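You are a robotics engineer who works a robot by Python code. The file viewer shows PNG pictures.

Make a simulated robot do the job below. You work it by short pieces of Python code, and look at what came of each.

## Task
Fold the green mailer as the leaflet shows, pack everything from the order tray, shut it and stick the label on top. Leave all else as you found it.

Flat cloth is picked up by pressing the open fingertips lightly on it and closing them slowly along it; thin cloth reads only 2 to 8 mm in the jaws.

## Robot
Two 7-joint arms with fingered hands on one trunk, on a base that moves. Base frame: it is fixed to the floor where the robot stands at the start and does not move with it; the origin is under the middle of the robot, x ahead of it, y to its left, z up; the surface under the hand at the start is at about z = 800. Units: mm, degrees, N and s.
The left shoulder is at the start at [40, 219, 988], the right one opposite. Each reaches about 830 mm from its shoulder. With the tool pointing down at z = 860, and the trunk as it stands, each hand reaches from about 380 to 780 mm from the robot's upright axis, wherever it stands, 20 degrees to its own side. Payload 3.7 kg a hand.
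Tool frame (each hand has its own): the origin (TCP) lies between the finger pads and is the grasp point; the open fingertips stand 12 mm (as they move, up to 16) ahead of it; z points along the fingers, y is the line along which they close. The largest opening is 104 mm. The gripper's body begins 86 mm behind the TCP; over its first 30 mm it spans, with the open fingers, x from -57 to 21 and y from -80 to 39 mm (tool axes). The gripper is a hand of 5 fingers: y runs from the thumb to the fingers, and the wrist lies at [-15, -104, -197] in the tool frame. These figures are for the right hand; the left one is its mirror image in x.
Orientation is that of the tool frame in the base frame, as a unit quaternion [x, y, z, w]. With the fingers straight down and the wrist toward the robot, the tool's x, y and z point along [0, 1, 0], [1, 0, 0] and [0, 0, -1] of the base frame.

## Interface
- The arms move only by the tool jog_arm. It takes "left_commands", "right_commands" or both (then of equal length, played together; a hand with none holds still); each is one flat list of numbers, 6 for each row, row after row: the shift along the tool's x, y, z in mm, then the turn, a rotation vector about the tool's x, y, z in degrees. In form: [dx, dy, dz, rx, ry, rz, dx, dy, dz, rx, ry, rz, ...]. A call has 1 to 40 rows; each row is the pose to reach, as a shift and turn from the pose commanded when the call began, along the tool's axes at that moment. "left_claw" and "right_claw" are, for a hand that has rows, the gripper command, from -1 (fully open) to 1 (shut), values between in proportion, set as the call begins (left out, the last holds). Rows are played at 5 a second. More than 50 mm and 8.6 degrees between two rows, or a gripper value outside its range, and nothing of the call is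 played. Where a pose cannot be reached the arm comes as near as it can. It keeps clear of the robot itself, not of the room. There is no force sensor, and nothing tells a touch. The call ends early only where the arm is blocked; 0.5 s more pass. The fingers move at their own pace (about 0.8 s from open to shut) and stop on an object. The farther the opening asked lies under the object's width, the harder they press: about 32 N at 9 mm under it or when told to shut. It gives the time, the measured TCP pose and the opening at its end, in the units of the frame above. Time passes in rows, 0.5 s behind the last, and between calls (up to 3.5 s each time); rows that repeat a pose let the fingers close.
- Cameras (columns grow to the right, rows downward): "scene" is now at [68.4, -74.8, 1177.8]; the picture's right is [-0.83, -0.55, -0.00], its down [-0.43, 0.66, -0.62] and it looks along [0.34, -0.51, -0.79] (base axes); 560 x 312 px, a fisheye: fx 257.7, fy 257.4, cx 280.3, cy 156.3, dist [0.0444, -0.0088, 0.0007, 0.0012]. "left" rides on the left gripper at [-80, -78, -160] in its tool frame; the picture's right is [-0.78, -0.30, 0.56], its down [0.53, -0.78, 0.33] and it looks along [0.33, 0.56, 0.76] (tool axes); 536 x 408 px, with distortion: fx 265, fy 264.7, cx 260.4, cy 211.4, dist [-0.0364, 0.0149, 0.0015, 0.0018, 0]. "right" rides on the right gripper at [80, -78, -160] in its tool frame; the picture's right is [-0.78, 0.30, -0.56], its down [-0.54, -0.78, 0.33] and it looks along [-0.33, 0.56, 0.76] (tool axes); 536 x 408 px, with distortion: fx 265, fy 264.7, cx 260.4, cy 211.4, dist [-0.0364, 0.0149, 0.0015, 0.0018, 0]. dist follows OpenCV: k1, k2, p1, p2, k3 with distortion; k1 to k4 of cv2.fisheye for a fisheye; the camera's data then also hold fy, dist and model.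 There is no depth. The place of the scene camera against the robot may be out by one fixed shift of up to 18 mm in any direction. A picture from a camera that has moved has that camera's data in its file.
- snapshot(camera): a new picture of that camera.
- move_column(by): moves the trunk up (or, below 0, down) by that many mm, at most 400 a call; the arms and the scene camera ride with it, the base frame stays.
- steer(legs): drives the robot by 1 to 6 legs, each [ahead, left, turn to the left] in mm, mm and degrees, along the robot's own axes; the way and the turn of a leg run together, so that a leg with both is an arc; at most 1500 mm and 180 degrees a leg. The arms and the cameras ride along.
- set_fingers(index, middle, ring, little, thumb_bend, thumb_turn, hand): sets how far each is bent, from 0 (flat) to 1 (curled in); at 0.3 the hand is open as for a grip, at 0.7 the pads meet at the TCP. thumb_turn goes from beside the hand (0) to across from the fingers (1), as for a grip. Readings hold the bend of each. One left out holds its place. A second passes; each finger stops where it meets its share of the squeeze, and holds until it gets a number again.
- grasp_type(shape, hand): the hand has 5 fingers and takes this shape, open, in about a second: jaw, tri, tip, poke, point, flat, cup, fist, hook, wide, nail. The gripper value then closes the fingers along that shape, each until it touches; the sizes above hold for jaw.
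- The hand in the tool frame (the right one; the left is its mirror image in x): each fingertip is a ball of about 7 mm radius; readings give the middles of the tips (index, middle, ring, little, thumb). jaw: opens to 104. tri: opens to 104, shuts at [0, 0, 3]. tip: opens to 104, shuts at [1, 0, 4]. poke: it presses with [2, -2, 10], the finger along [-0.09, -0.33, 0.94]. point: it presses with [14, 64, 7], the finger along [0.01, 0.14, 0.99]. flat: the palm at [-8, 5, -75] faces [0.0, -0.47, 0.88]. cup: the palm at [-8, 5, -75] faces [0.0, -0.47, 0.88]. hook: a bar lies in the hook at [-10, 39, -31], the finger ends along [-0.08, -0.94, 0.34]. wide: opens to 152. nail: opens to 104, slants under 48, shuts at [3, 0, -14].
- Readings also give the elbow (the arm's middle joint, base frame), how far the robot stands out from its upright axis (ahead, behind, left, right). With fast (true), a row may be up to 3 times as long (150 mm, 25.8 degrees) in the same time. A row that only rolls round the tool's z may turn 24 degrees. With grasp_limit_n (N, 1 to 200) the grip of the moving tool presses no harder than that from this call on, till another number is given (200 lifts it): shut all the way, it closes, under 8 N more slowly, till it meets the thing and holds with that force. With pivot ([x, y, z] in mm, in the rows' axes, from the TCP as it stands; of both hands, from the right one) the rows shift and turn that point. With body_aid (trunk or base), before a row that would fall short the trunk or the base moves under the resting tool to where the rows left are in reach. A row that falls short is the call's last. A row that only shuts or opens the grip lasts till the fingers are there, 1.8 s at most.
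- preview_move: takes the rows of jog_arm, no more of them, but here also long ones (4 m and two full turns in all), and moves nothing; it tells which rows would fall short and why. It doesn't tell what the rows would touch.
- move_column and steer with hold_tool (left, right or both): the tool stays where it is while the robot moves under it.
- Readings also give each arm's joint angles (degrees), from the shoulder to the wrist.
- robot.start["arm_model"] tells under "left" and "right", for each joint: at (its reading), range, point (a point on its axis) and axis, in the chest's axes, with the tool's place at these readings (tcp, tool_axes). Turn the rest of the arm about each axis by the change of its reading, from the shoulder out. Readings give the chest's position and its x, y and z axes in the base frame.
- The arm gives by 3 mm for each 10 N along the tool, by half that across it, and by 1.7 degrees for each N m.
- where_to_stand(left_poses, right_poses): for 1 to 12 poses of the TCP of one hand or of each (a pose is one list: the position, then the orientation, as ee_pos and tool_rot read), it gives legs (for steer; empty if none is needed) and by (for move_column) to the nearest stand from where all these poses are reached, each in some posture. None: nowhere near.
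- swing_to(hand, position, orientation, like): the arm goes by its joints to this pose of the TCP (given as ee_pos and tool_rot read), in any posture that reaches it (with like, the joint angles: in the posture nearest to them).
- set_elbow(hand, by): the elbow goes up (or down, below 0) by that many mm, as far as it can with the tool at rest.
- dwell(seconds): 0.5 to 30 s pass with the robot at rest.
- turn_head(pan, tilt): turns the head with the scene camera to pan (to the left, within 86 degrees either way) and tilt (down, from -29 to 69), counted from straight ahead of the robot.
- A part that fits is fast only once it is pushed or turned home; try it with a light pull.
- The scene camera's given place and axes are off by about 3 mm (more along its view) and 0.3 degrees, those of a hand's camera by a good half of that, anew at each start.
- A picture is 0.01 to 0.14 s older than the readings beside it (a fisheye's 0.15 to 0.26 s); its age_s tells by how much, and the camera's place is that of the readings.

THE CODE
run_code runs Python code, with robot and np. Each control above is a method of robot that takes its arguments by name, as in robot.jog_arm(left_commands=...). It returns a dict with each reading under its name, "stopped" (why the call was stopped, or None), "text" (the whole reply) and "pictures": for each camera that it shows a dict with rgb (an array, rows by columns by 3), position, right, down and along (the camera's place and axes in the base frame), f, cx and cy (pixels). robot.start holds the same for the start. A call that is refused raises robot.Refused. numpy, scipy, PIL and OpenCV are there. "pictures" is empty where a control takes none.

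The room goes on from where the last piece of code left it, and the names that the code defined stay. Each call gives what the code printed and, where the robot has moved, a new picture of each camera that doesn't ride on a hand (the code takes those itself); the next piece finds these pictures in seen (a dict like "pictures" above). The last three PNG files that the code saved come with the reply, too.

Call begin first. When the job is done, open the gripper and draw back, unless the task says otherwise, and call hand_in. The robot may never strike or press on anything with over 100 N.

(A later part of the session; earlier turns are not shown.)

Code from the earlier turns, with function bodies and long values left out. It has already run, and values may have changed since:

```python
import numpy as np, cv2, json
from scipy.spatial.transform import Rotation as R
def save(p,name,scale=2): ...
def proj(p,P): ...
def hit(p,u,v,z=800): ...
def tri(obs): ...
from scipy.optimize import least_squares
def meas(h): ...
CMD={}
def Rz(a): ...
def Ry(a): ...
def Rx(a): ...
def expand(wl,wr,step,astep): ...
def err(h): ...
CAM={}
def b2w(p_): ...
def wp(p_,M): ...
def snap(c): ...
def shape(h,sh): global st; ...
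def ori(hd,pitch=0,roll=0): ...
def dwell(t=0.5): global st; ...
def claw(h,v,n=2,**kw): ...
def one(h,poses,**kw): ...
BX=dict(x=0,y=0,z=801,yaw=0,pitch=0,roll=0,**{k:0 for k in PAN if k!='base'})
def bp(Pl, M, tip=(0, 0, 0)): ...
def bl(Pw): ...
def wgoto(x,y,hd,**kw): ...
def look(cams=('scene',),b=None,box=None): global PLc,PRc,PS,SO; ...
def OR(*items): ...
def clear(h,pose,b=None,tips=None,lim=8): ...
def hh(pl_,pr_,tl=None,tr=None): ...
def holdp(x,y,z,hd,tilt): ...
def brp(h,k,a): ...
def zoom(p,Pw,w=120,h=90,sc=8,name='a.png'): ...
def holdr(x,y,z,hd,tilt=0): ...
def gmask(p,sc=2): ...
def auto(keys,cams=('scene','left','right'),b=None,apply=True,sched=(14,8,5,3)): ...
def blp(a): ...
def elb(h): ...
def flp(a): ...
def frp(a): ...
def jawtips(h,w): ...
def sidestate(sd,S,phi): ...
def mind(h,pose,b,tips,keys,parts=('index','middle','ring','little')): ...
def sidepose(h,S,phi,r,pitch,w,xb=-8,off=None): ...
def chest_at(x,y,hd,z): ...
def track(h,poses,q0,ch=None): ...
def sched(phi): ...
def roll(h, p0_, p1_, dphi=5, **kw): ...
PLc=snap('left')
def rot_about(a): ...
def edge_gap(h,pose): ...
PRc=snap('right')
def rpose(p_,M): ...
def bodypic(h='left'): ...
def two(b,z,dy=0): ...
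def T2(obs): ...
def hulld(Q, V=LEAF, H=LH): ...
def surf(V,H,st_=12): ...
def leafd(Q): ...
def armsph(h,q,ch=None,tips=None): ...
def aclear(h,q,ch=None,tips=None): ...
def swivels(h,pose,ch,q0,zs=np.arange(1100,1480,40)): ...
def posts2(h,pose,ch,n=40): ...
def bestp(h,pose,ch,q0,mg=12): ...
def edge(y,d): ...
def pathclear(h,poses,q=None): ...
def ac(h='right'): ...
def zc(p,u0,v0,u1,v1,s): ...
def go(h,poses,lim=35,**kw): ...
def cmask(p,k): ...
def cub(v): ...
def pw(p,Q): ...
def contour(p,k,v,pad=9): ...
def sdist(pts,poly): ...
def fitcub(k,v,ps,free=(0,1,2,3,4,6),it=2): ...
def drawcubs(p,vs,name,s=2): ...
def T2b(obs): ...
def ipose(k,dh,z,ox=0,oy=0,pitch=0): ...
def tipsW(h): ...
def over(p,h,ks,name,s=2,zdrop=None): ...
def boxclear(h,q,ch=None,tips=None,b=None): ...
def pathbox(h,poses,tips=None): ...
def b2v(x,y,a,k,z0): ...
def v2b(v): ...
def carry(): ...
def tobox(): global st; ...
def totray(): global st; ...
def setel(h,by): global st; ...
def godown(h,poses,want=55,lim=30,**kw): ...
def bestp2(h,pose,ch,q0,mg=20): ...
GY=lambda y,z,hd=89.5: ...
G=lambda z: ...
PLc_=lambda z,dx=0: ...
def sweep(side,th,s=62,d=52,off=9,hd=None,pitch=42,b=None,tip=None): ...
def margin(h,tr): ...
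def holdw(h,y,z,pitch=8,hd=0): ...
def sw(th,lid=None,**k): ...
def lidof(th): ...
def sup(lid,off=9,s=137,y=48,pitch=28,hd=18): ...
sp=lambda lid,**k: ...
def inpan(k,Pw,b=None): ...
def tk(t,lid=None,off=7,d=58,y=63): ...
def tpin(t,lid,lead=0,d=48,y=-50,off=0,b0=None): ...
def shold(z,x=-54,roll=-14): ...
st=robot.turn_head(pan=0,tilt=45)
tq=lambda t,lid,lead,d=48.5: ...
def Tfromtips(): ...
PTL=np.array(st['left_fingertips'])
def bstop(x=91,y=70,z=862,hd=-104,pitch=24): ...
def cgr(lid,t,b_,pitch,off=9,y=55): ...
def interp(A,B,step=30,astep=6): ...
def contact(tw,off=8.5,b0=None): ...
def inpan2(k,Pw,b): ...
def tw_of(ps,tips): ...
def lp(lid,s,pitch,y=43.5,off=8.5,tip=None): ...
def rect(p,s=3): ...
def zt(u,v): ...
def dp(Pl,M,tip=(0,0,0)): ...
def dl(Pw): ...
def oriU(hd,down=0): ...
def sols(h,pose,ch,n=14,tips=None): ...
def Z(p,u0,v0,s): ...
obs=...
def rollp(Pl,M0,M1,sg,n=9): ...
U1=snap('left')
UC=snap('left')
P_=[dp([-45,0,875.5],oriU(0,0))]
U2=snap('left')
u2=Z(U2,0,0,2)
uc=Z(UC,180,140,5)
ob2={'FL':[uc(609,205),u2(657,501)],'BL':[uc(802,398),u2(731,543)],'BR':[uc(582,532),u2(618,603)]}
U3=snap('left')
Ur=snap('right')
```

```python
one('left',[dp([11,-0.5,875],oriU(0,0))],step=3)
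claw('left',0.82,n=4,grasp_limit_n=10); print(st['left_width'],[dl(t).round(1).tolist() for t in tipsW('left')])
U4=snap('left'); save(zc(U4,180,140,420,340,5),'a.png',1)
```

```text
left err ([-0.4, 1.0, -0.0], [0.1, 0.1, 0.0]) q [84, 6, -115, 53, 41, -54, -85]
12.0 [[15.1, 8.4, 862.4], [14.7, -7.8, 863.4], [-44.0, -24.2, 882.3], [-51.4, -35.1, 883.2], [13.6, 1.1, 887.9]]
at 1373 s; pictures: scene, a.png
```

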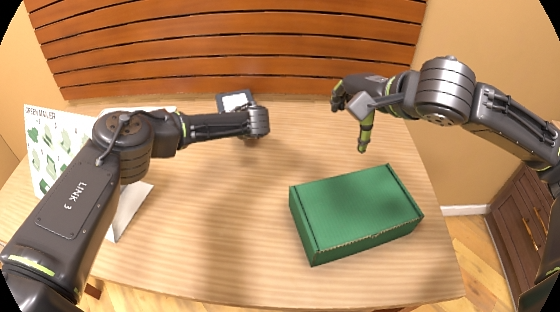

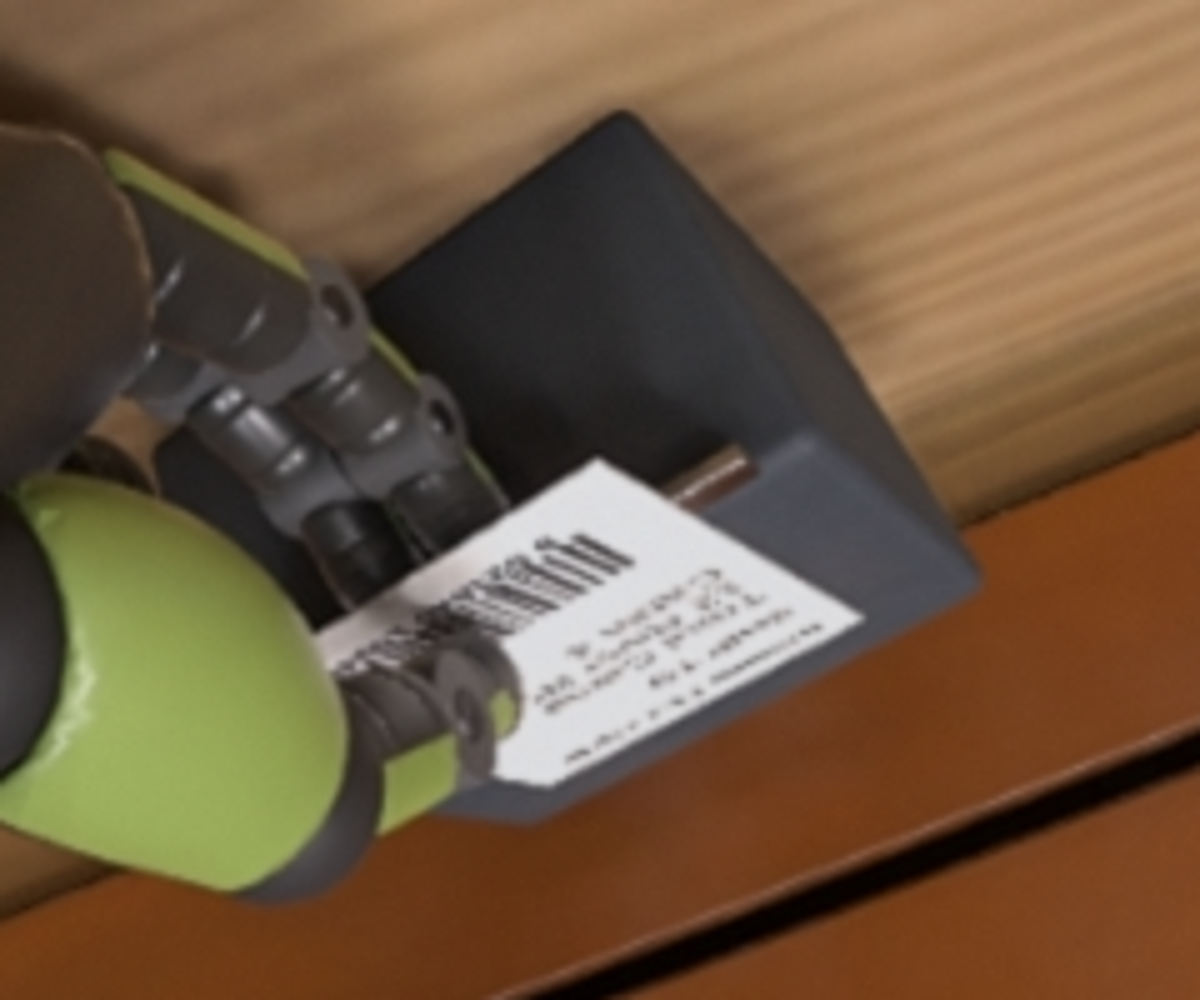

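```python
one('left',[dp([9.8,-0.5,875],oriU(0,0))],step=3)
claw('left',1,n=6,grasp_limit_n=10); print(st['left_width'],st['left_fingertips'],[dl(t).round(1).tolist() for t in tipsW('left')],err('left'))
U5=snap('left'); save(zc(U5,180,140,420,340,5),'a.png',1)
```

```text
left err ([-0.7, 1.4, 1.0], [0.2, -0.0, 0.0]) q [84, 6, -115, 53, 40, -55, -85]
0.0 [[-8.7, 4.3, 4.4], [7.9, 3.0, 3.7], [25.1, -6.4, -64.5], [35.9, -7.2, -69.2], [-0.3, -7.9, 2.1]] [[13.5, 9.6, 871.4], [12.8, -7.1, 872.7], [-55.4, -24.3, 882.0], [-60.1, -35.1, 882.8], [11.2, 1.1, 883.6]] ([-0.6, 1.4, 0.7], [0.2, -0.0, 0.0])
at 1376 s; pictures: scene, a.png
```

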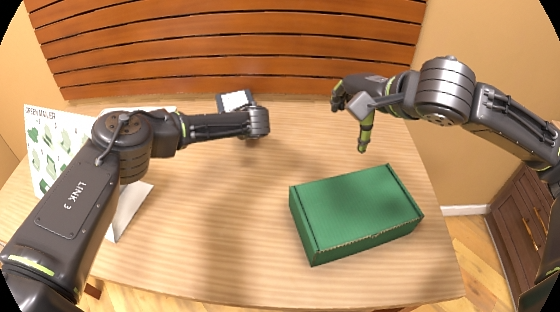

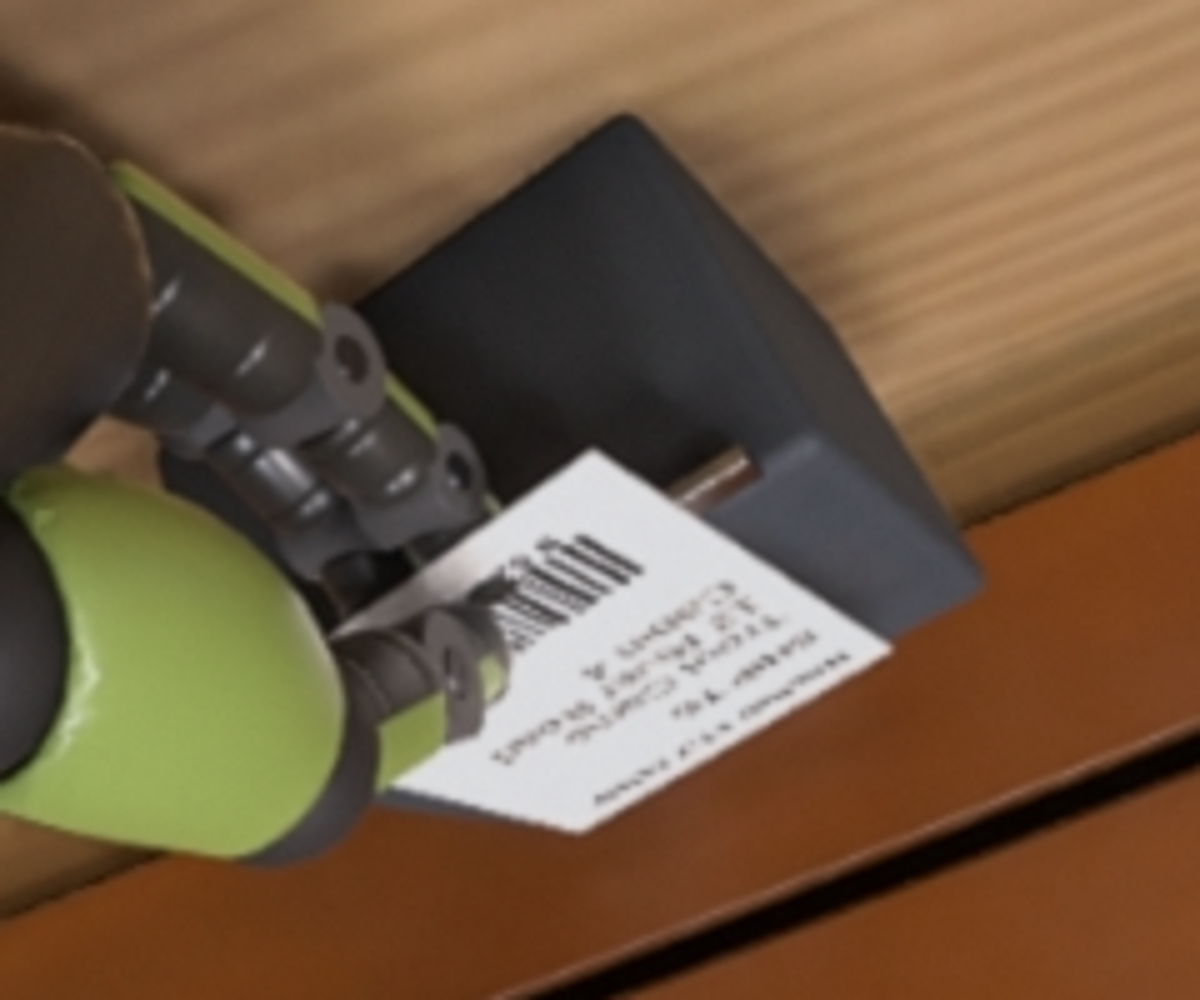

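```python
one('left',[dp([6,-0.5,890],oriU(0,0))],step=4)
one('left',[dp([-30,-0.5,960],oriU(0,0))],step=12)
print(st['left_width'],st['left_fingertips'])
U6=snap('left'); save(zc(U6,180,140,420,340,5),'a.png',1)
Ur=snap('right'); save(Ur,'b.png',2)
```

```text
left err ([0.2, -0.0, 1.1], [0.2, 0.2, -0.0]) q [86, 8, -114, 56, 41, -56, -85]
left err ([0.1, 1.6, 0.4], [0.2, 0.2, 0.2]) q [93, 13, -111, 73, 42, -67, -84]
0.0 [[-8.4, 3.5, 3.6], [7.9, 3.0, 3.7], [24.8, -4.3, -64.0], [37.0, -6.2, -69.7], [-0.3, -7.9, 2.1]]
at 1379 s; pictures: scene, a.png, b.png
```

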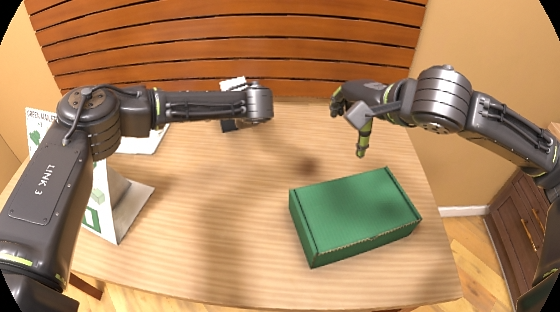

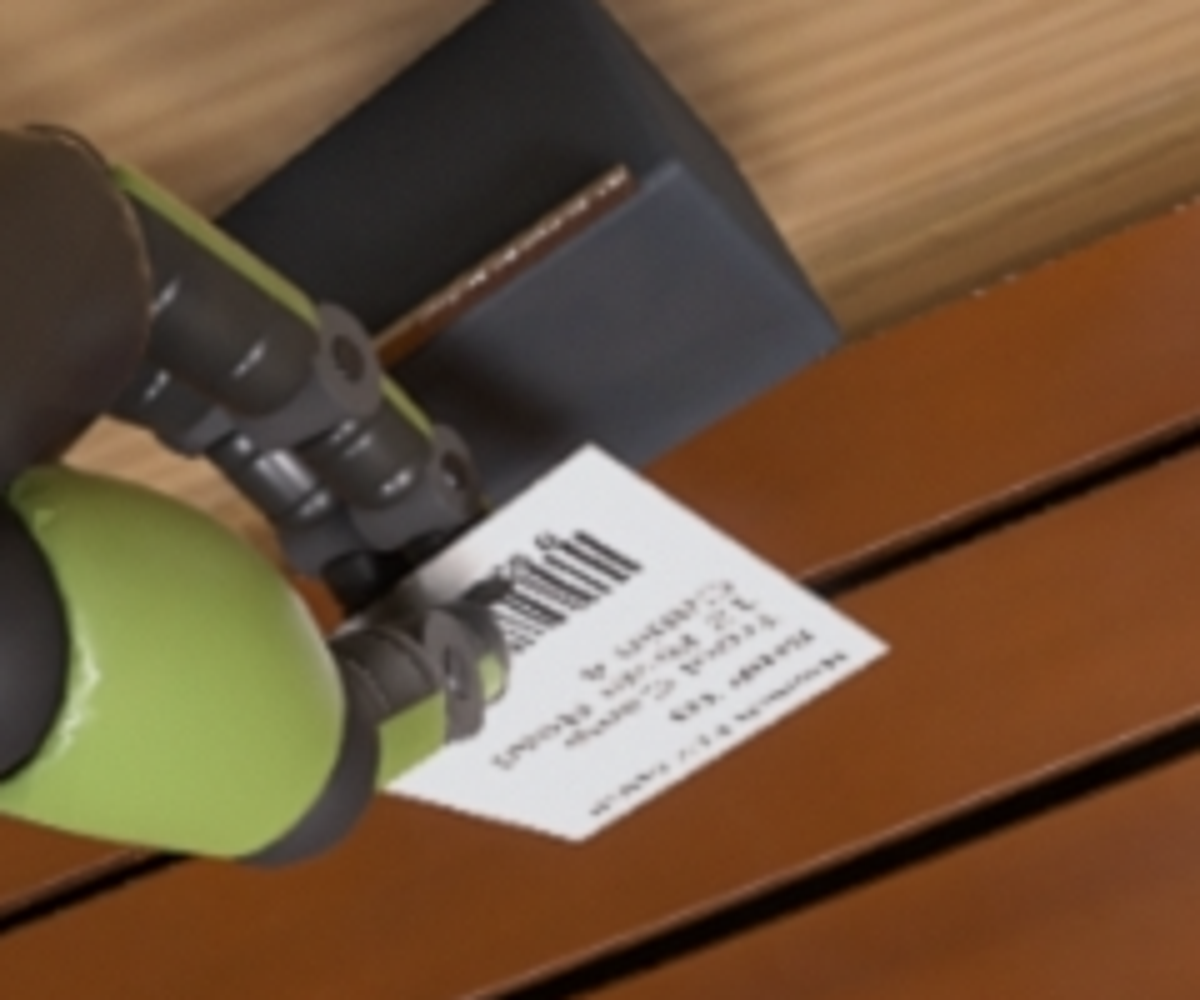

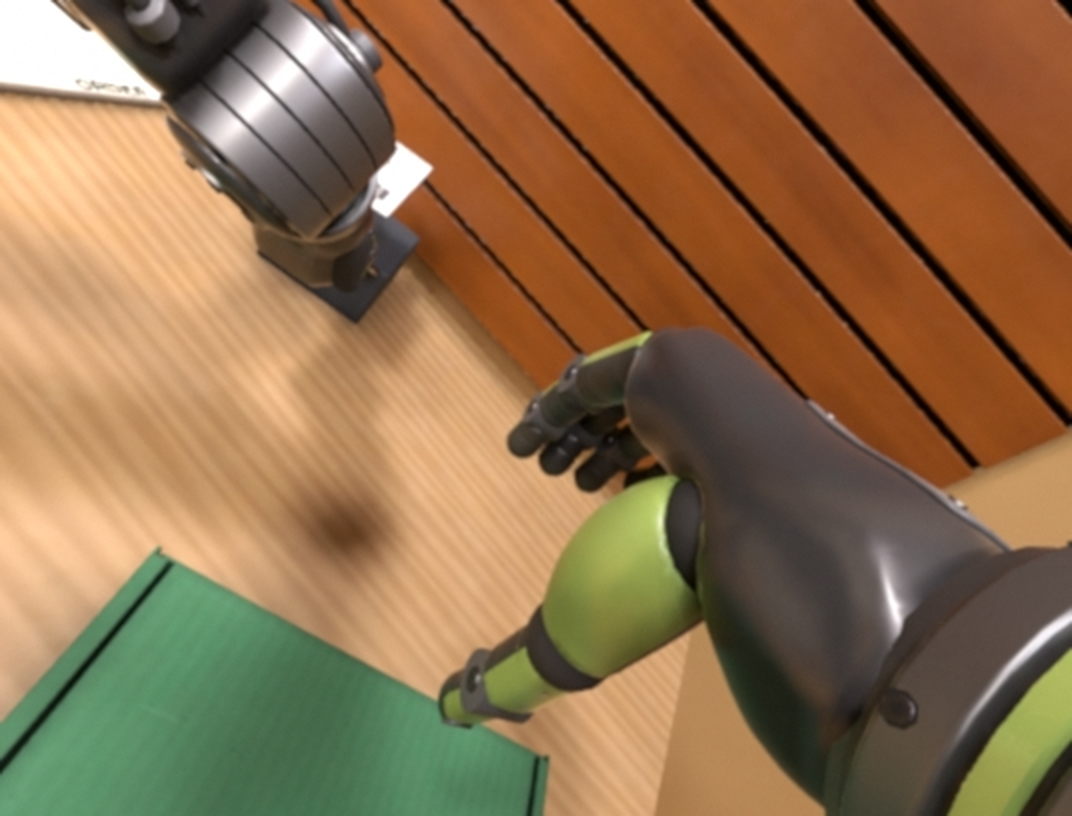

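```python
LW,LL=76.3,114.0
def labc(v):
    # corners in the left tool frame; label frame: x along (near->far), y left, z up
    M=np.array([[0,-1,0],[0,0,-1],[1,0,0.]])@R.from_rotvec(np.radians(v[3:])).as_matrix()
    return {k:M@np.array([x,y,0])+v[:3] for k,(x,y) in dict(FL=(0,LW/2),FR=(0,-LW/2),BL=(LL,LW/2),BR=(LL,-LW/2)).items()},M
def labfit(pts,lines,v0,poseL,tipw=0.3):
    P,M=poseL; tips=np.array(st['left_fingertips'])
    def f(v):
        C,Ml=labc(v); out=[]
        for k,(p,u,w) in pts: out+=list(proj(p,P+M@C[k])[0]-[u,w])
        for (a,b_),(p,u,w) in lines:
            uv=proj(p,np.array([P+M@(C[a]+(C[b_]-C[a])*t) for t in np.linspace(-.1,1.1,400)])); d=np.linalg.norm(uv-[u,w],axis=1); i=min(d.argmin(),398)
            t_=uv[i+1]-uv[i]; t_/=np.linalg.norm(t_); out.append(t_[0]*(w-uv[i,1])-t_[1]*(u-uv[i,0]))
        h_=(tips-v[:3])@Ml[:,2]; out+=[tipw*(h_[0]-h_[1]),tipw*((h_[0]+h_[1])/2+h_[4])/2]
        return np.array(out)
    o=least_squares(f,v0); print(o.x.round(1),'res',o.fun.round(1)); return o.x
u6=Z(U6,180,140,5)
LV=labfit([('FL',u6(590,441)),('BL',u6(889,648)),('BR',u6(578,843))],[(('FL','FR'),u6(400,581)),(('FR','BR'),u6(390,793))],np.array([0,-2,-9,0,-7,0.]),meas('left'))
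C,Ml=labc(LV); print({k:v.round(1) for k,v in C.items()})
P,M=meas('left'); print([(proj(Ur,P+M@C[k])[0]*2+.5).round() for k in C])
```

```text
[  1.6   1.9 -12.5  -4.2  -5.1   1.1] res [ 0.1  0.   0.3 -0.1 -0.3 -0.1  0.  -0.3  0.2  0.9]
{'FL': array([-36.4,   4.8, -13.1]), 'FR': array([ 39.7,  -0.9, -11.9]), 'BL': array([-38.9,  -5.3, 100.4]), 'BR': array([ 37.2, -10.9, 101.6])}
[array([295., 157.]), array([384., 219.]), array([358., 117.]), array([431., 170.])]
at 1379 s; pictures: none, as the robot has not moved
```

```python
def labpose(th,xf=58,y=-20,zf=880.5,yaw=0,roll=0):
    # far-edge centre at box (xf,y,zf), label sloping up toward the near edge by th
    Mw=Rz(BX['yaw']+yaw)@Ry(th)@Rx(roll); far=Rz(BX['yaw'])@[xf,y,zf]+[BX['x'],BX['y'],0]; org=far-Mw@[LL,0,0]
    C,Ml=labc(LV); Mt=Mw@Ml.T; return wp(org-Mt@LV[:3],Mt)
PTR=PTL*[-1,1,1]
for th in (12,15,18,22,26):
    ps=labpose(th); print(th,bl(b2w(ps[0])).round(),clear('left',ps,lim=14))
for stand in [(-420,-200,10),(-420,-160,10),(-400,-120,5),(-440,-230,20)]:
    ch=chest_at(*stand,1150); print(stand)
    print(' L',track('left',[labpose(18,zf=960),labpose(18),labpose(18,xf=-20)],st['left_joint angles'],ch))
    for hd,pt in((40,0),(60,0),(80,0)):
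        pr_=bp([50,-20,890],ori(hd,pt),PTR[0]); print(' R',hd,track('right',[pr_],st['right_joint angles'],ch),hh(labpose(18),pr_,None,PTR),clear('right',pr_,tips=PTR,lim=14))
```

```text
12 [-41. -19. 902.] F/middle:-8 lid/middle:-6 T/middle:-3 F/ring:3 F/index:6 lid/index:7 T/index:8 T/ring:8 lid/ring:8 lid/middleT:12 lid/indexT:13
15 [-40. -19. 908.] F/middle:-0 lid/middle:1 T/middle:2 F/ring:10 F/index:14 T/ring:14 lid/ring:14
18 [-38. -19. 913.] F/middle:7 lid/middle:8 T/middle:9
22 [-36. -19. 919.] 
26 [-33. -19. 926.] 
(-420, -200, 10)
 L [([103, 13, -101, 108, 72, -90, -73], 0.0), ([95, 11, -108, 107, 63, -86, -68], 0.0), ([95, 6, -107, 117, 64, -93, -55], 0.0)]
 R 40 [([74, 24, -78, 85, 72, -57, 4], 0.2)] (2, 'flange', 'cam') lid/indexT:3 lid/index:13
 R 60 [([70, 18, -65, 68, 85, -67, -33], 0.2)] (49, 'flange', 'cam') lid/indexT:3 lid/index:13
 R 80 [([73, 5, -56, 41, 88, -81, -67], 0.5)] (66, 'middleT', 'thumb') lid/indexT:3 lid/index:13
(-420, -160, 10)
 L [([102, 6, -99, 103, 73, -92, -71], 0.0), ([94, 4, -107, 102, 64, -87, -67], 0.0), ([94, -1, -106, 111, 66, -94, -54], 0.0)]
 R 40 [([73, 31, -77, 90, 74, -57, 2], 0.2)] (2, 'flange', 'cam') lid/indexT:3 lid/index:13
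 R 60 [([68, 24, -65, 73, 87, -68, -35], 0.2)] (49, 'flange', 'cam') lid/indexT:3 lid/index:13
 R 80 [([71, 12, -56, 49, 90, -82, -66], 0.4)] (66, 'middleT', 'thumb') lid/indexT:3 lid/index:13
(-400, -120, 5)
 L [([103, 4, -99, 105, 75, -96, -63], 0.0), ([95, 3, -107, 104, 66, -91, -59], 0.0), ([94, -5, -105, 111, 69, -97, -47], 0.0)]
 R 40 [([72, 32, -77, 93, 76, -57, -1], 0.2)] (2, 'flange', 'cam') lid/indexT:3 lid/index:13
 R 60 [([68, 24, -65, 77, 88, -69, -36], 0.2)] (49, 'flange', 'cam') lid/indexT:3 lid/index:13
 R 80 [([70, 13, -57, 54, 91, -84, -66], 0.3)] (66, 'middleT', 'thumb') lid/indexT:3 lid/index:13
(-440, -230, 20)
 L [([101, 6, -99, 98, 70, -86, -85], 0.0), ([94, 5, -106, 96, 62, -81, -81], 0.0), ([94, 2, -106, 109, 61, -88, -67], 0.0)]
 R 40 [([74, 33, -77, 87, 71, -56, 9], 0.1)] (2, 'flange', 'cam') lid/indexT:3 lid/index:13
 R 60 [([69, 27, -65, 71, 85, -65, -29], 0.2)] (49, 'flange', 'cam') lid/indexT:3 lid/index:13
 R 80 [([71, 15, -55, 46, 89, -79, -63], 0.4)] (66, 'middleT', 'thumb') lid/indexT:3 lid/index:13
at 1379 s; pictures: none, as the robot has not moved
```

```python
print(hh(CMD['left'],CMD['right']))
wgoto(-410,-150,10); ac('left'); ac('right')
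shape('right','point'); PTR=np.array(st['right_fingertips']); print(PTR)
pr0=bp([70,-130,990],ori(70,0),PTR[0])
print(pathbox('right',[pr0])[-1], hh(CMD['left'],pr0))
for ps in expand(None,[pr0],30,6)['right'][::2]: print(hh(CMD['left'],ps),end=' ')
print(st['left_fingertips'])
U7=snap('left'); save(U7,'a.png',2)
```

```text
(93, 'wrist', 'index')
base [-156.9, -253.1, -21.1] None
W [-408. -152.    0.] 10.1
left (('leaf', 'upper', 295), ('wall', 'middleT', 292)) elbow [-108.  180. 1156.]
right (('leaf', 'index', 645), ('wall', 'littleT', 461)) elbow [ -85. -560. 1138.]
[[ 14.1  69.6  -1.7]
 [ -9.5  -8.6 -52.1]
 [-25.3 -10.3 -60.5]
 [-37.2 -11.4 -61.5]
 [ 17.4  40.9 -26.3]]
(((101, 'IR', 'indexT'), 278), 0.0, [86, 27, -69, 51, 108, -84, -62]) (109, 'palm', 'indexT')
(76, 'wrist', 'indexT') (76, 'wrist', 'indexT') (79, 'wrist', 'indexT') (86, 'wrist', 'indexT') (95, 'wrist', 'index') (105, 'palm', 'indexT') [[-8.5, 4.5, 4.2], [7.9, 3.0, 3.7], [25.8, -4.8, -66.7], [37.0, -6.7, -70.5], [1.0, -6.9, 2.3]]
at 1383 s; pictures: scene, a.png
```

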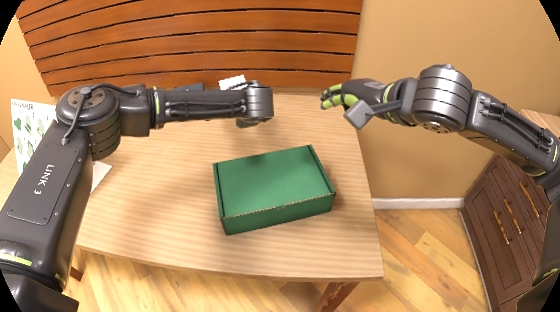

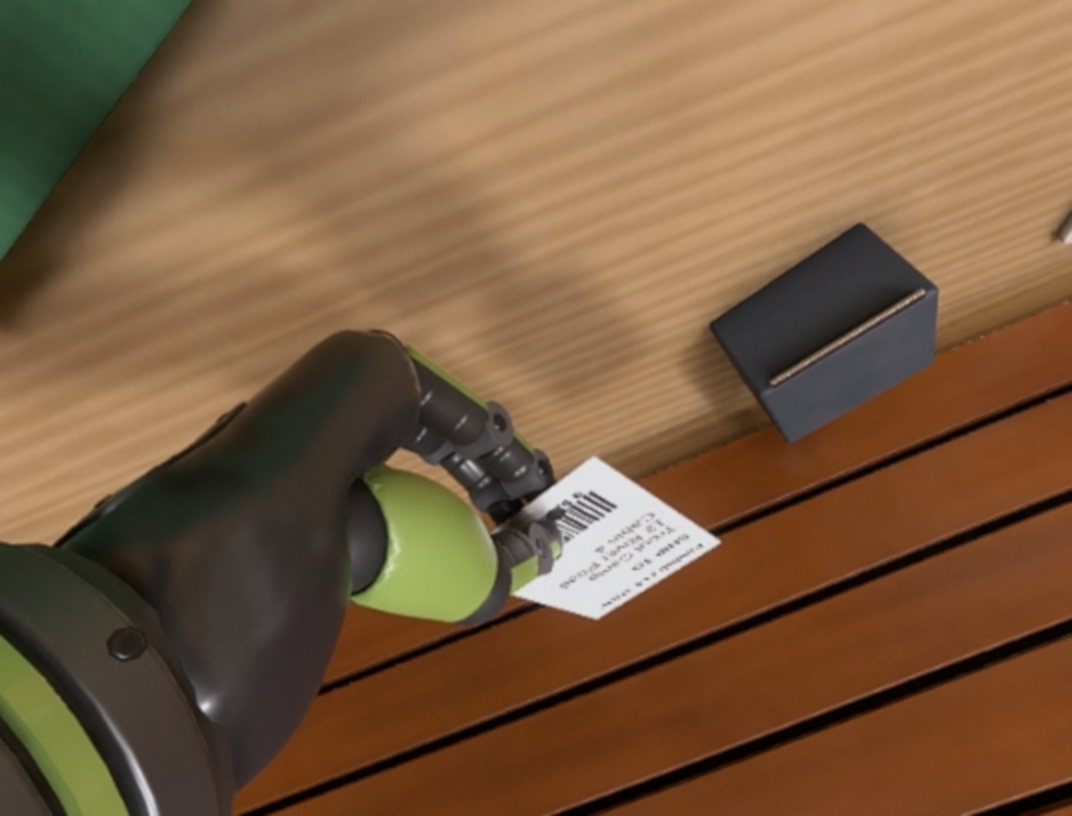

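```python
pr0=bp([70,-150,960],ori(70,0),PTR[0])
go('right',[pr0]); PTR=np.array(st['right_fingertips']); print(PTR[0])
Lp=[labpose(10,xf=120,y=10,zf=975),labpose(20,zf=925)]
B=pathbox('left',Lp); print(min(B)); print(min(hh(ps,CMD['right']) for ps in expand(Lp,None,30,6)['left']))
go('left',Lp,step=22,astep=4)
def labW():
    P,M=meas('left'); C,_=labc(LV); return {k:b2w(P+M@v) for k,v in C.items()}
def lablook(C=None,cams=('scene','left','right'),tgt=True):
    global PS,PLc,PRc
    out={}
    for c_,nm in zip(cams,'abc'):
        p=snap(c_); sc=4 if c_=='scene' else 2; out[c_]=p
        im=cv2.resize(p['rgb'],None,fx=sc,fy=sc,interpolation=cv2.INTER_CUBIC)
        def poly(Q,col):
            Q=np.array(Q); pts=np.concatenate([np.linspace(Q[i],Q[(i+1)%len(Q)],12) for i in range(len(Q))])
            uv=((pw(p,pts)+.5)*sc-.5).round().astype(np.int32); cv2.polylines(im,[uv],True,col,1)
        Y=Rz(BX['yaw']); o=np.array([BX['x'],BX['y'],0])
        poly([Y@[x,y,879.5]+o for x,y in((83.5,129.5),(83.5,-129.5),(-83.5,-129.5),(-83.5,129.5))],(255,0,255))
        if tgt: poly([Y@[x,y,880]+o for x,y in((58,-20+LW/2),(58,-20-LW/2),(-56,-20-LW/2),(-56,-20+LW/2))],(255,255,0))
        if C: poly([C[k] for k in('FL','BL','BR','FR')],(255,0,0))
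        if c_=='scene':
            u,v=pw(p,[[BX['x'],BX['y'],880]])[0]; u0=int(np.clip(u*4-500,0,1240)); v0=int(np.clip(v*4-400,0,448)); im=im[v0:v0+800,u0:u0+1000]; out['so']=(u0,v0)
        save(im,nm+'.png',1)
    return out
V=lablook(labW())
auto(['x','y','yaw'],apply=False)
```

```text
right err ([0.5, 0.9, -0.2], [-0.1, 0.2, 0.1]) q [84, 28, -71, 48, 109, -83, -67]
right (('leaf', 'indexT', 649), ('wall', 'fore', 320)) elbow [ -25. -438. 1124.]
[12.8 62.8  0.2]
(((55, 'lid', 'ring'), 163), 0.0, [97, 14, -109, 89, 49, -78, -80])
(121, 'little', 'indexT')
left err ([-0.3, 1.4, -0.0], [-0.1, 0.3, -0.1]) q [96, 6, -98, 105, 70, -94, -69]
left (('leaf', 'upper', 332), ('wall', 'thumbT', 528)) elbow [-103.  141. 1185.]
{'x': 78.4, 'y': -43.2, 'yaw': 26.1} n [224, 185, 45] rms 1.29
at 1389 s; pictures: scene, a.png, b.png, c.png
```

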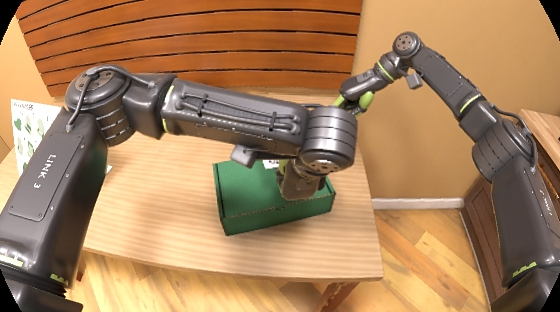

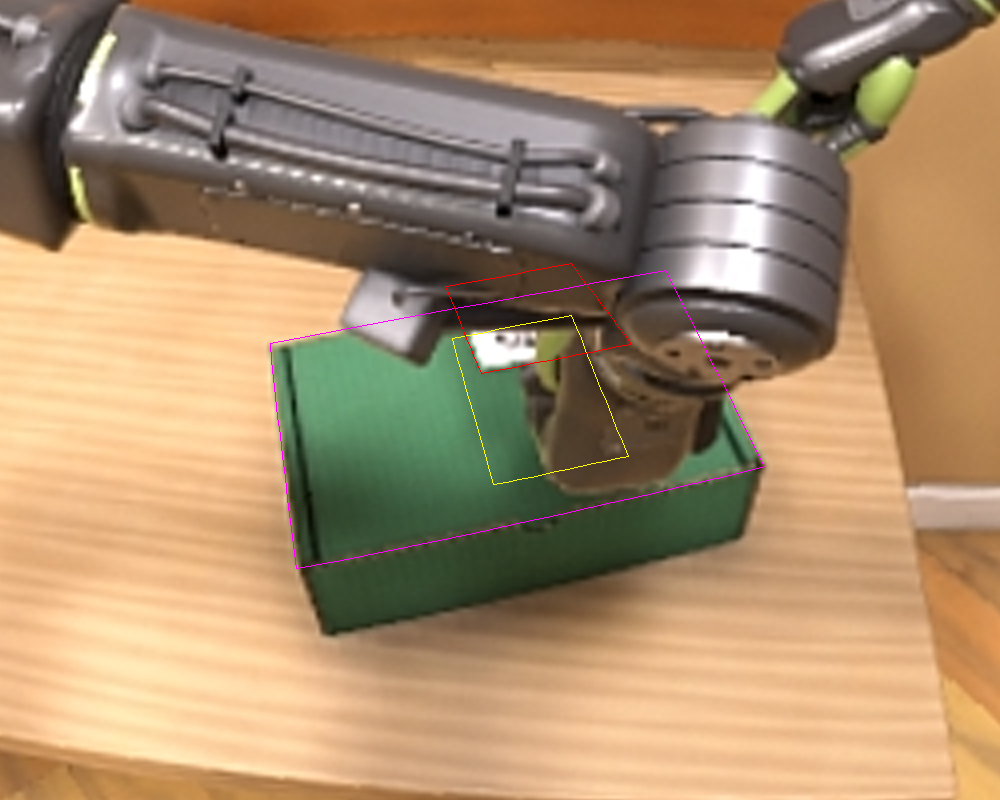

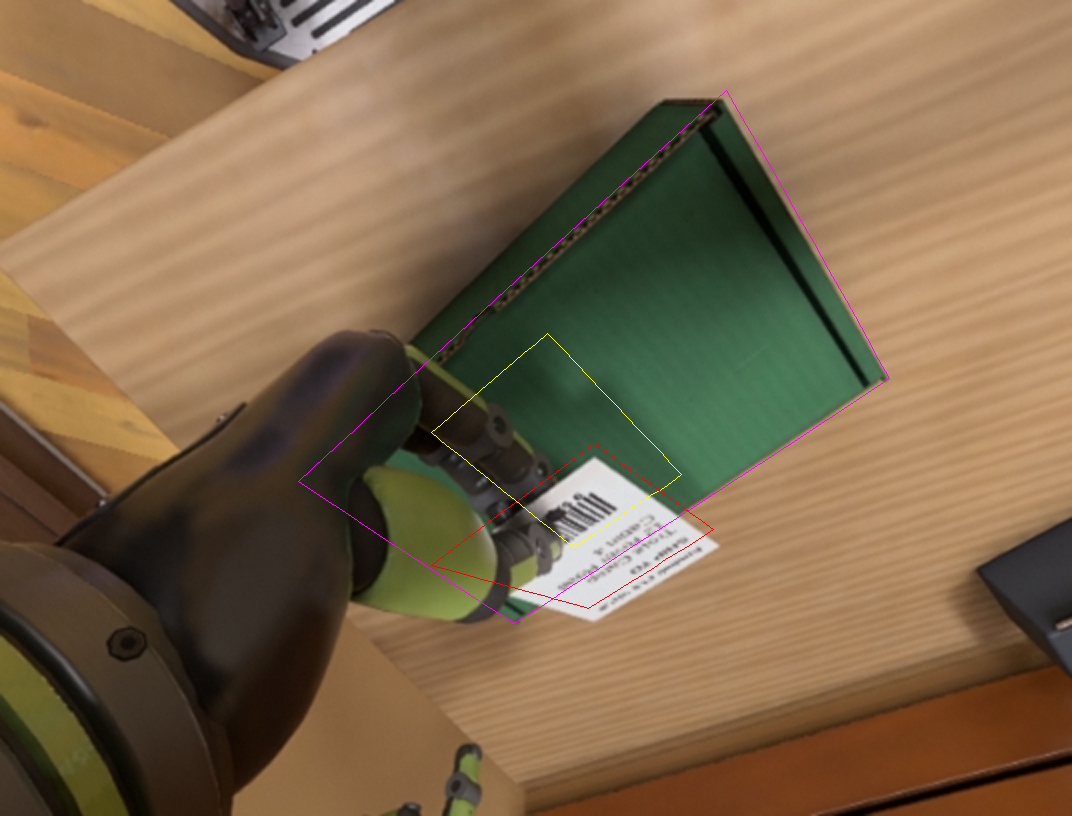

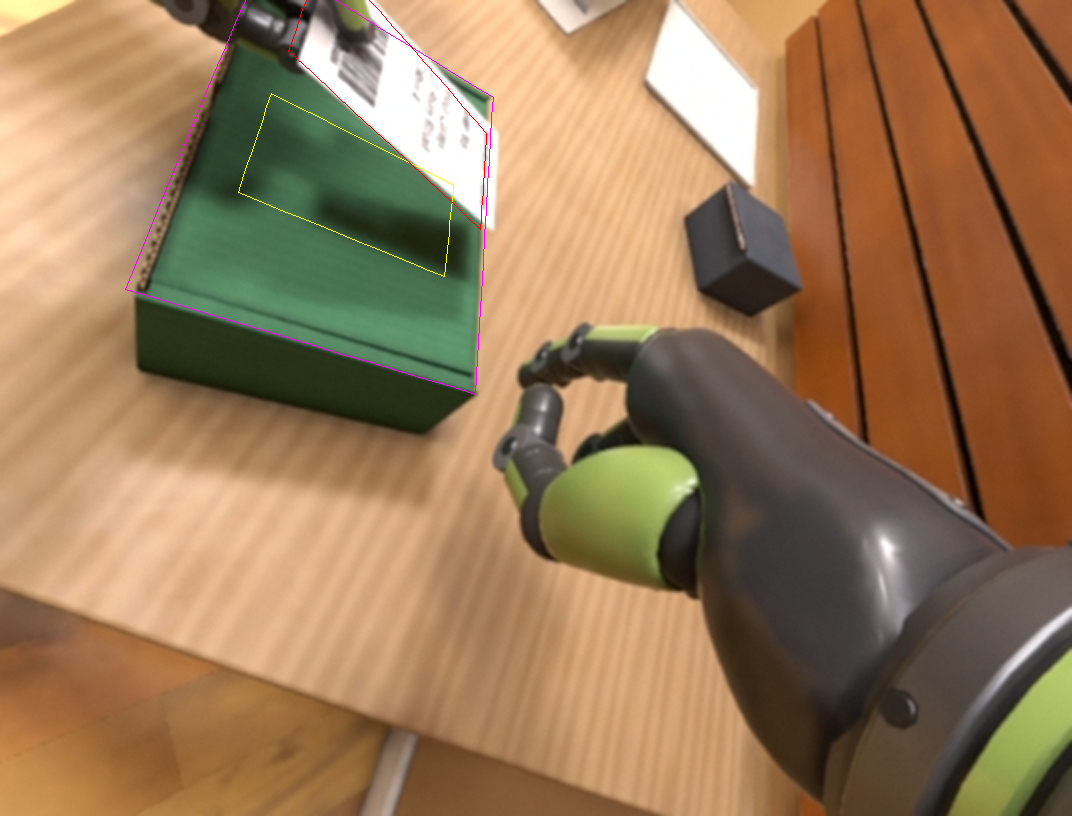

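```python
dwell(0.5); print(err('left'),st['left_fingertips'])
Vl=snap('left'); Vr=snap('right')
P,M=meas('left'); print(M.T@(Vl['position']-P), CAM['left'][0])
save(zc(Vl,230,30,460,330,4),'a.png',1); save(zc(Vr,50,0,270,225,5),'b.png',1)
```

```text
([1.0, -0.4, 0.2], [0.0, 0.0, -0.2]) [[-7.0, 4.1, 4.3], [9.1, 3.4, 4.5], [25.8, -4.8, -66.7], [37.0, -6.7, -70.5], [1.0, -6.9, 2.3]]
[ -81.72209909  -76.98228361 -160.70232273] [ -79.74876063  -76.         -159.62623587]
at 1389 s; pictures: scene, a.png, b.png
```

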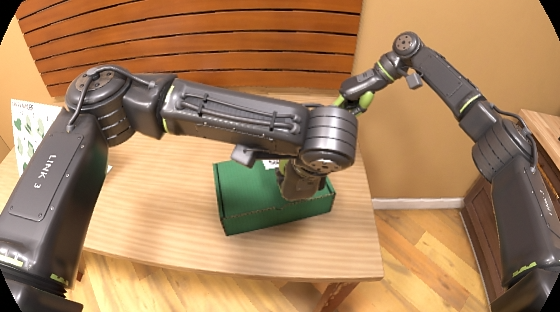

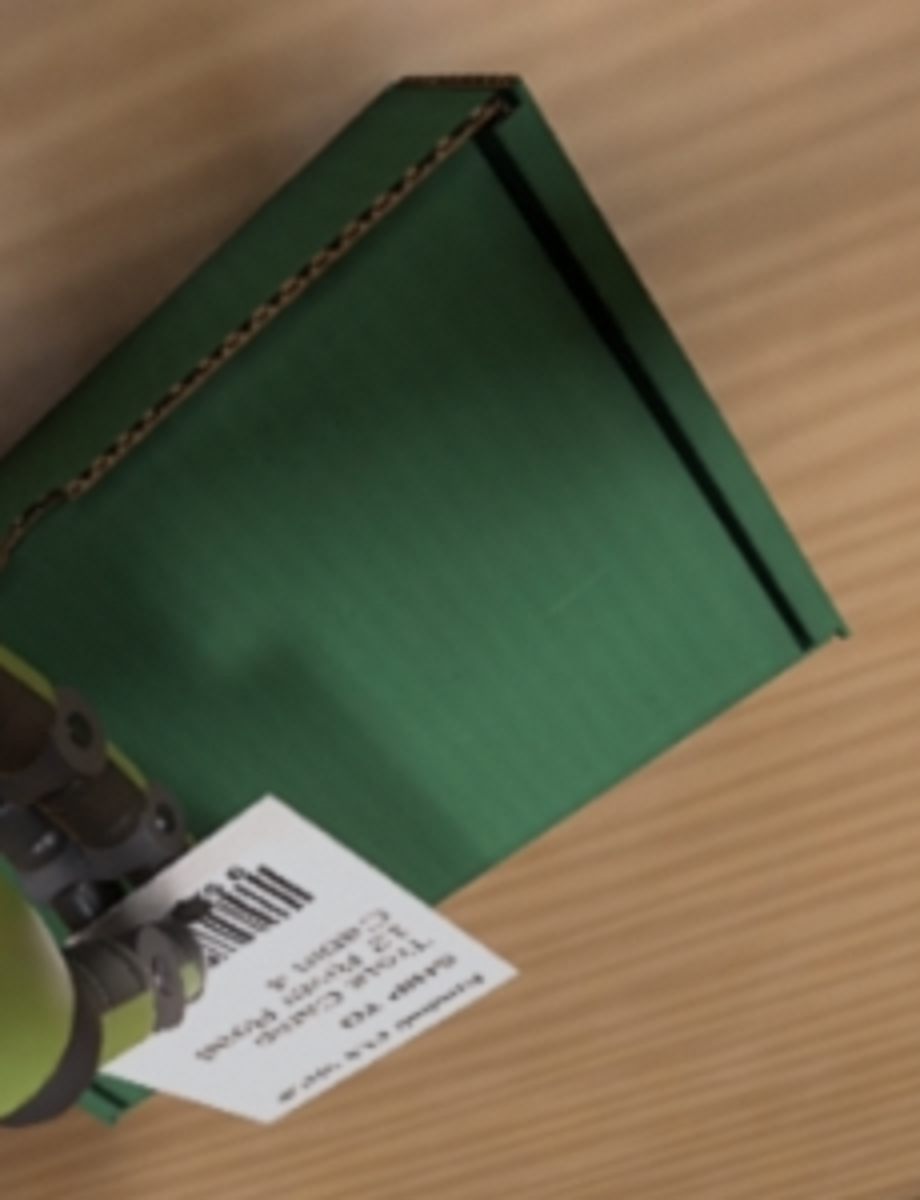

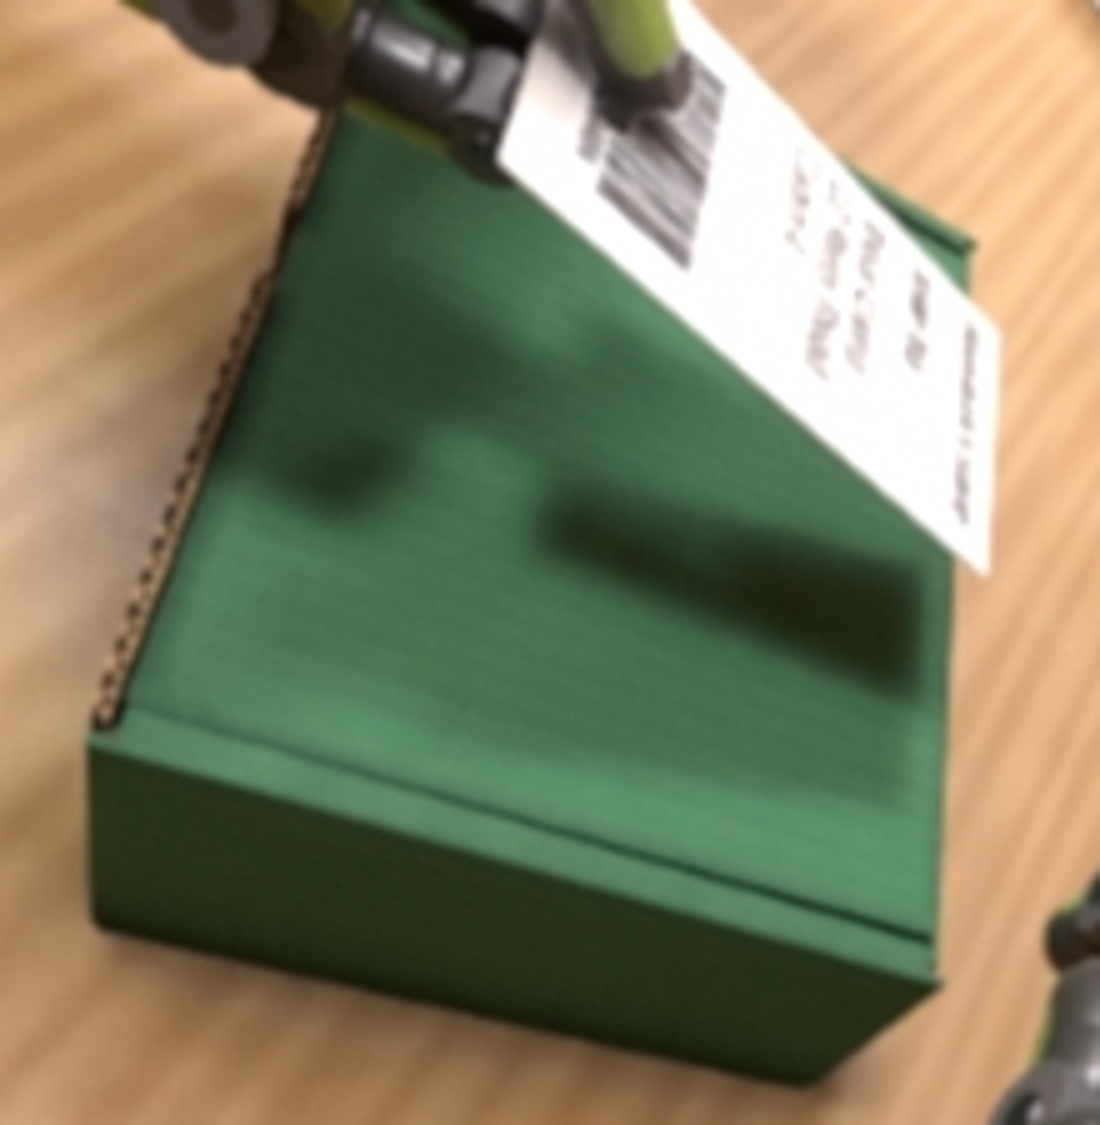

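```python
vl=Z(Vl,230,30,4); vr=Z(Vr,50,0,5)
for k,o in {'labBL':[vl(520,972),vr(1001,334)],'labBR':[vl(266,1125),vr(986,578)],'boxBL':[vl(851,634),vr(978,244)],'boxBR':[vl(114,1126),vr(942,985)]}.items():
    X,e=tri(o); print(k,bl(b2w(X)).round(1),np.round(e,1))
for k,o in {'FL':vl(521,77),'BL':vl(851,634),'BR':vl(114,1126),'rFR':vr(88,738),'rBR':vr(942,985),'rBL':vr(978,244),'notchL':vl(75,492)}.items(): print(k,bl(b2w(hit(*o,879.5))).round(1))
LV=labfit([('FL',vl(268,792)),('BL',vl(520,972)),('BR',vl(266,1125)),('FR',vr(496,158)),('BR',vr(986,578)),('BL',vr(1001,334))],[(('FR','BR'),vl(102,1071))],LV,CMD['left'],tipw=0.1)
P,M=CMD['left']; C,_=labc(LV); print({k:bl(b2w(P+M@v)).round(1).tolist() for k,v in C.items()})
```

```text
labBL [ 63.9  18.5 929.6] [0. 0.]
labBR [ 63.5 -58.3 929. ] [0.1 0.1]
boxBL [ 82.9 130.7 878.6] [0.4 0.4]
boxBR [  85.9 -127.6  877.7] [0.4 0.4]
FL [-82.6 128.6 879.5]
BL [ 82.6 130.6 879.5]
BR [  84.7 -126.2  879.5]
rFR [ -79.6 -130.5  879.5]
rBR [  84.5 -128.9  879.5]
rBL [ 82.1 128.7 879.5]
notchL [-80.8  12.4 879.5]
[ 1.6  1.2 -8.7 -3.6 -7.9  1.3] res [ 0.3 -0.  -0.3  0.1  0.3 -0.1 -0.2  0.2 -0.  -0.1 -0.2 -0.1 -0.4  0.
  0.1]
{'FL': [-45.3, 18.1, 963.4], 'FR': [-45.4, -58.2, 962.6], 'BL': [63.6, 18.3, 929.7], 'BR': [63.5, -58.0, 928.9]}
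at 1389 s; pictures: none, as the robot has not moved
```

```python
d=Rz(BX['yaw'])@[1.3,0.3,0]; BX.update(x=BX['x']+d[0],y=BX['y']+d[1],yaw=25.5)
ps=labpose(20,xf=57,zf=884); print(clear('left',labpose(20,xf=57,zf=880),lim=14))
one('left',[labpose(20,xf=57,zf=900),ps],step=8)
pr1=bp([52,-20,915],ori(70,0),PTR[0]); print(hh(CMD['left'],pr1))
go('right',[bp([60,-70,945],ori(70,0),PTR[0]),pr1],step=18)
dwell(0.5)
def labC():
    P,M=CMD['left']; C,_=labc(LV); return {k:b2w(P+M@v) for k,v in C.items()}
V=lablook(labC()); print(bl(tipsW('right')[0]).round(1))
```

```text
left err ([-0.7, 1.0, -0.1], [0.0, 0.2, -0.4]) q [93, 6, -101, 104, 68, -90, -68]
(63, 'thumbT', 'thumb')
right err ([0.7, -0.1, -0.4], [0.2, 0.1, -0.0]) q [80, 25, -78, 68, 105, -68, -48]
right (('leaf', 'indexT', 518), ('wall', 'fore', 375)) elbow [ -23. -422. 1098.]
[ 52.8 -20.5 915. ]
at 1394 s; pictures: scene, a.png, b.png, c.png
```

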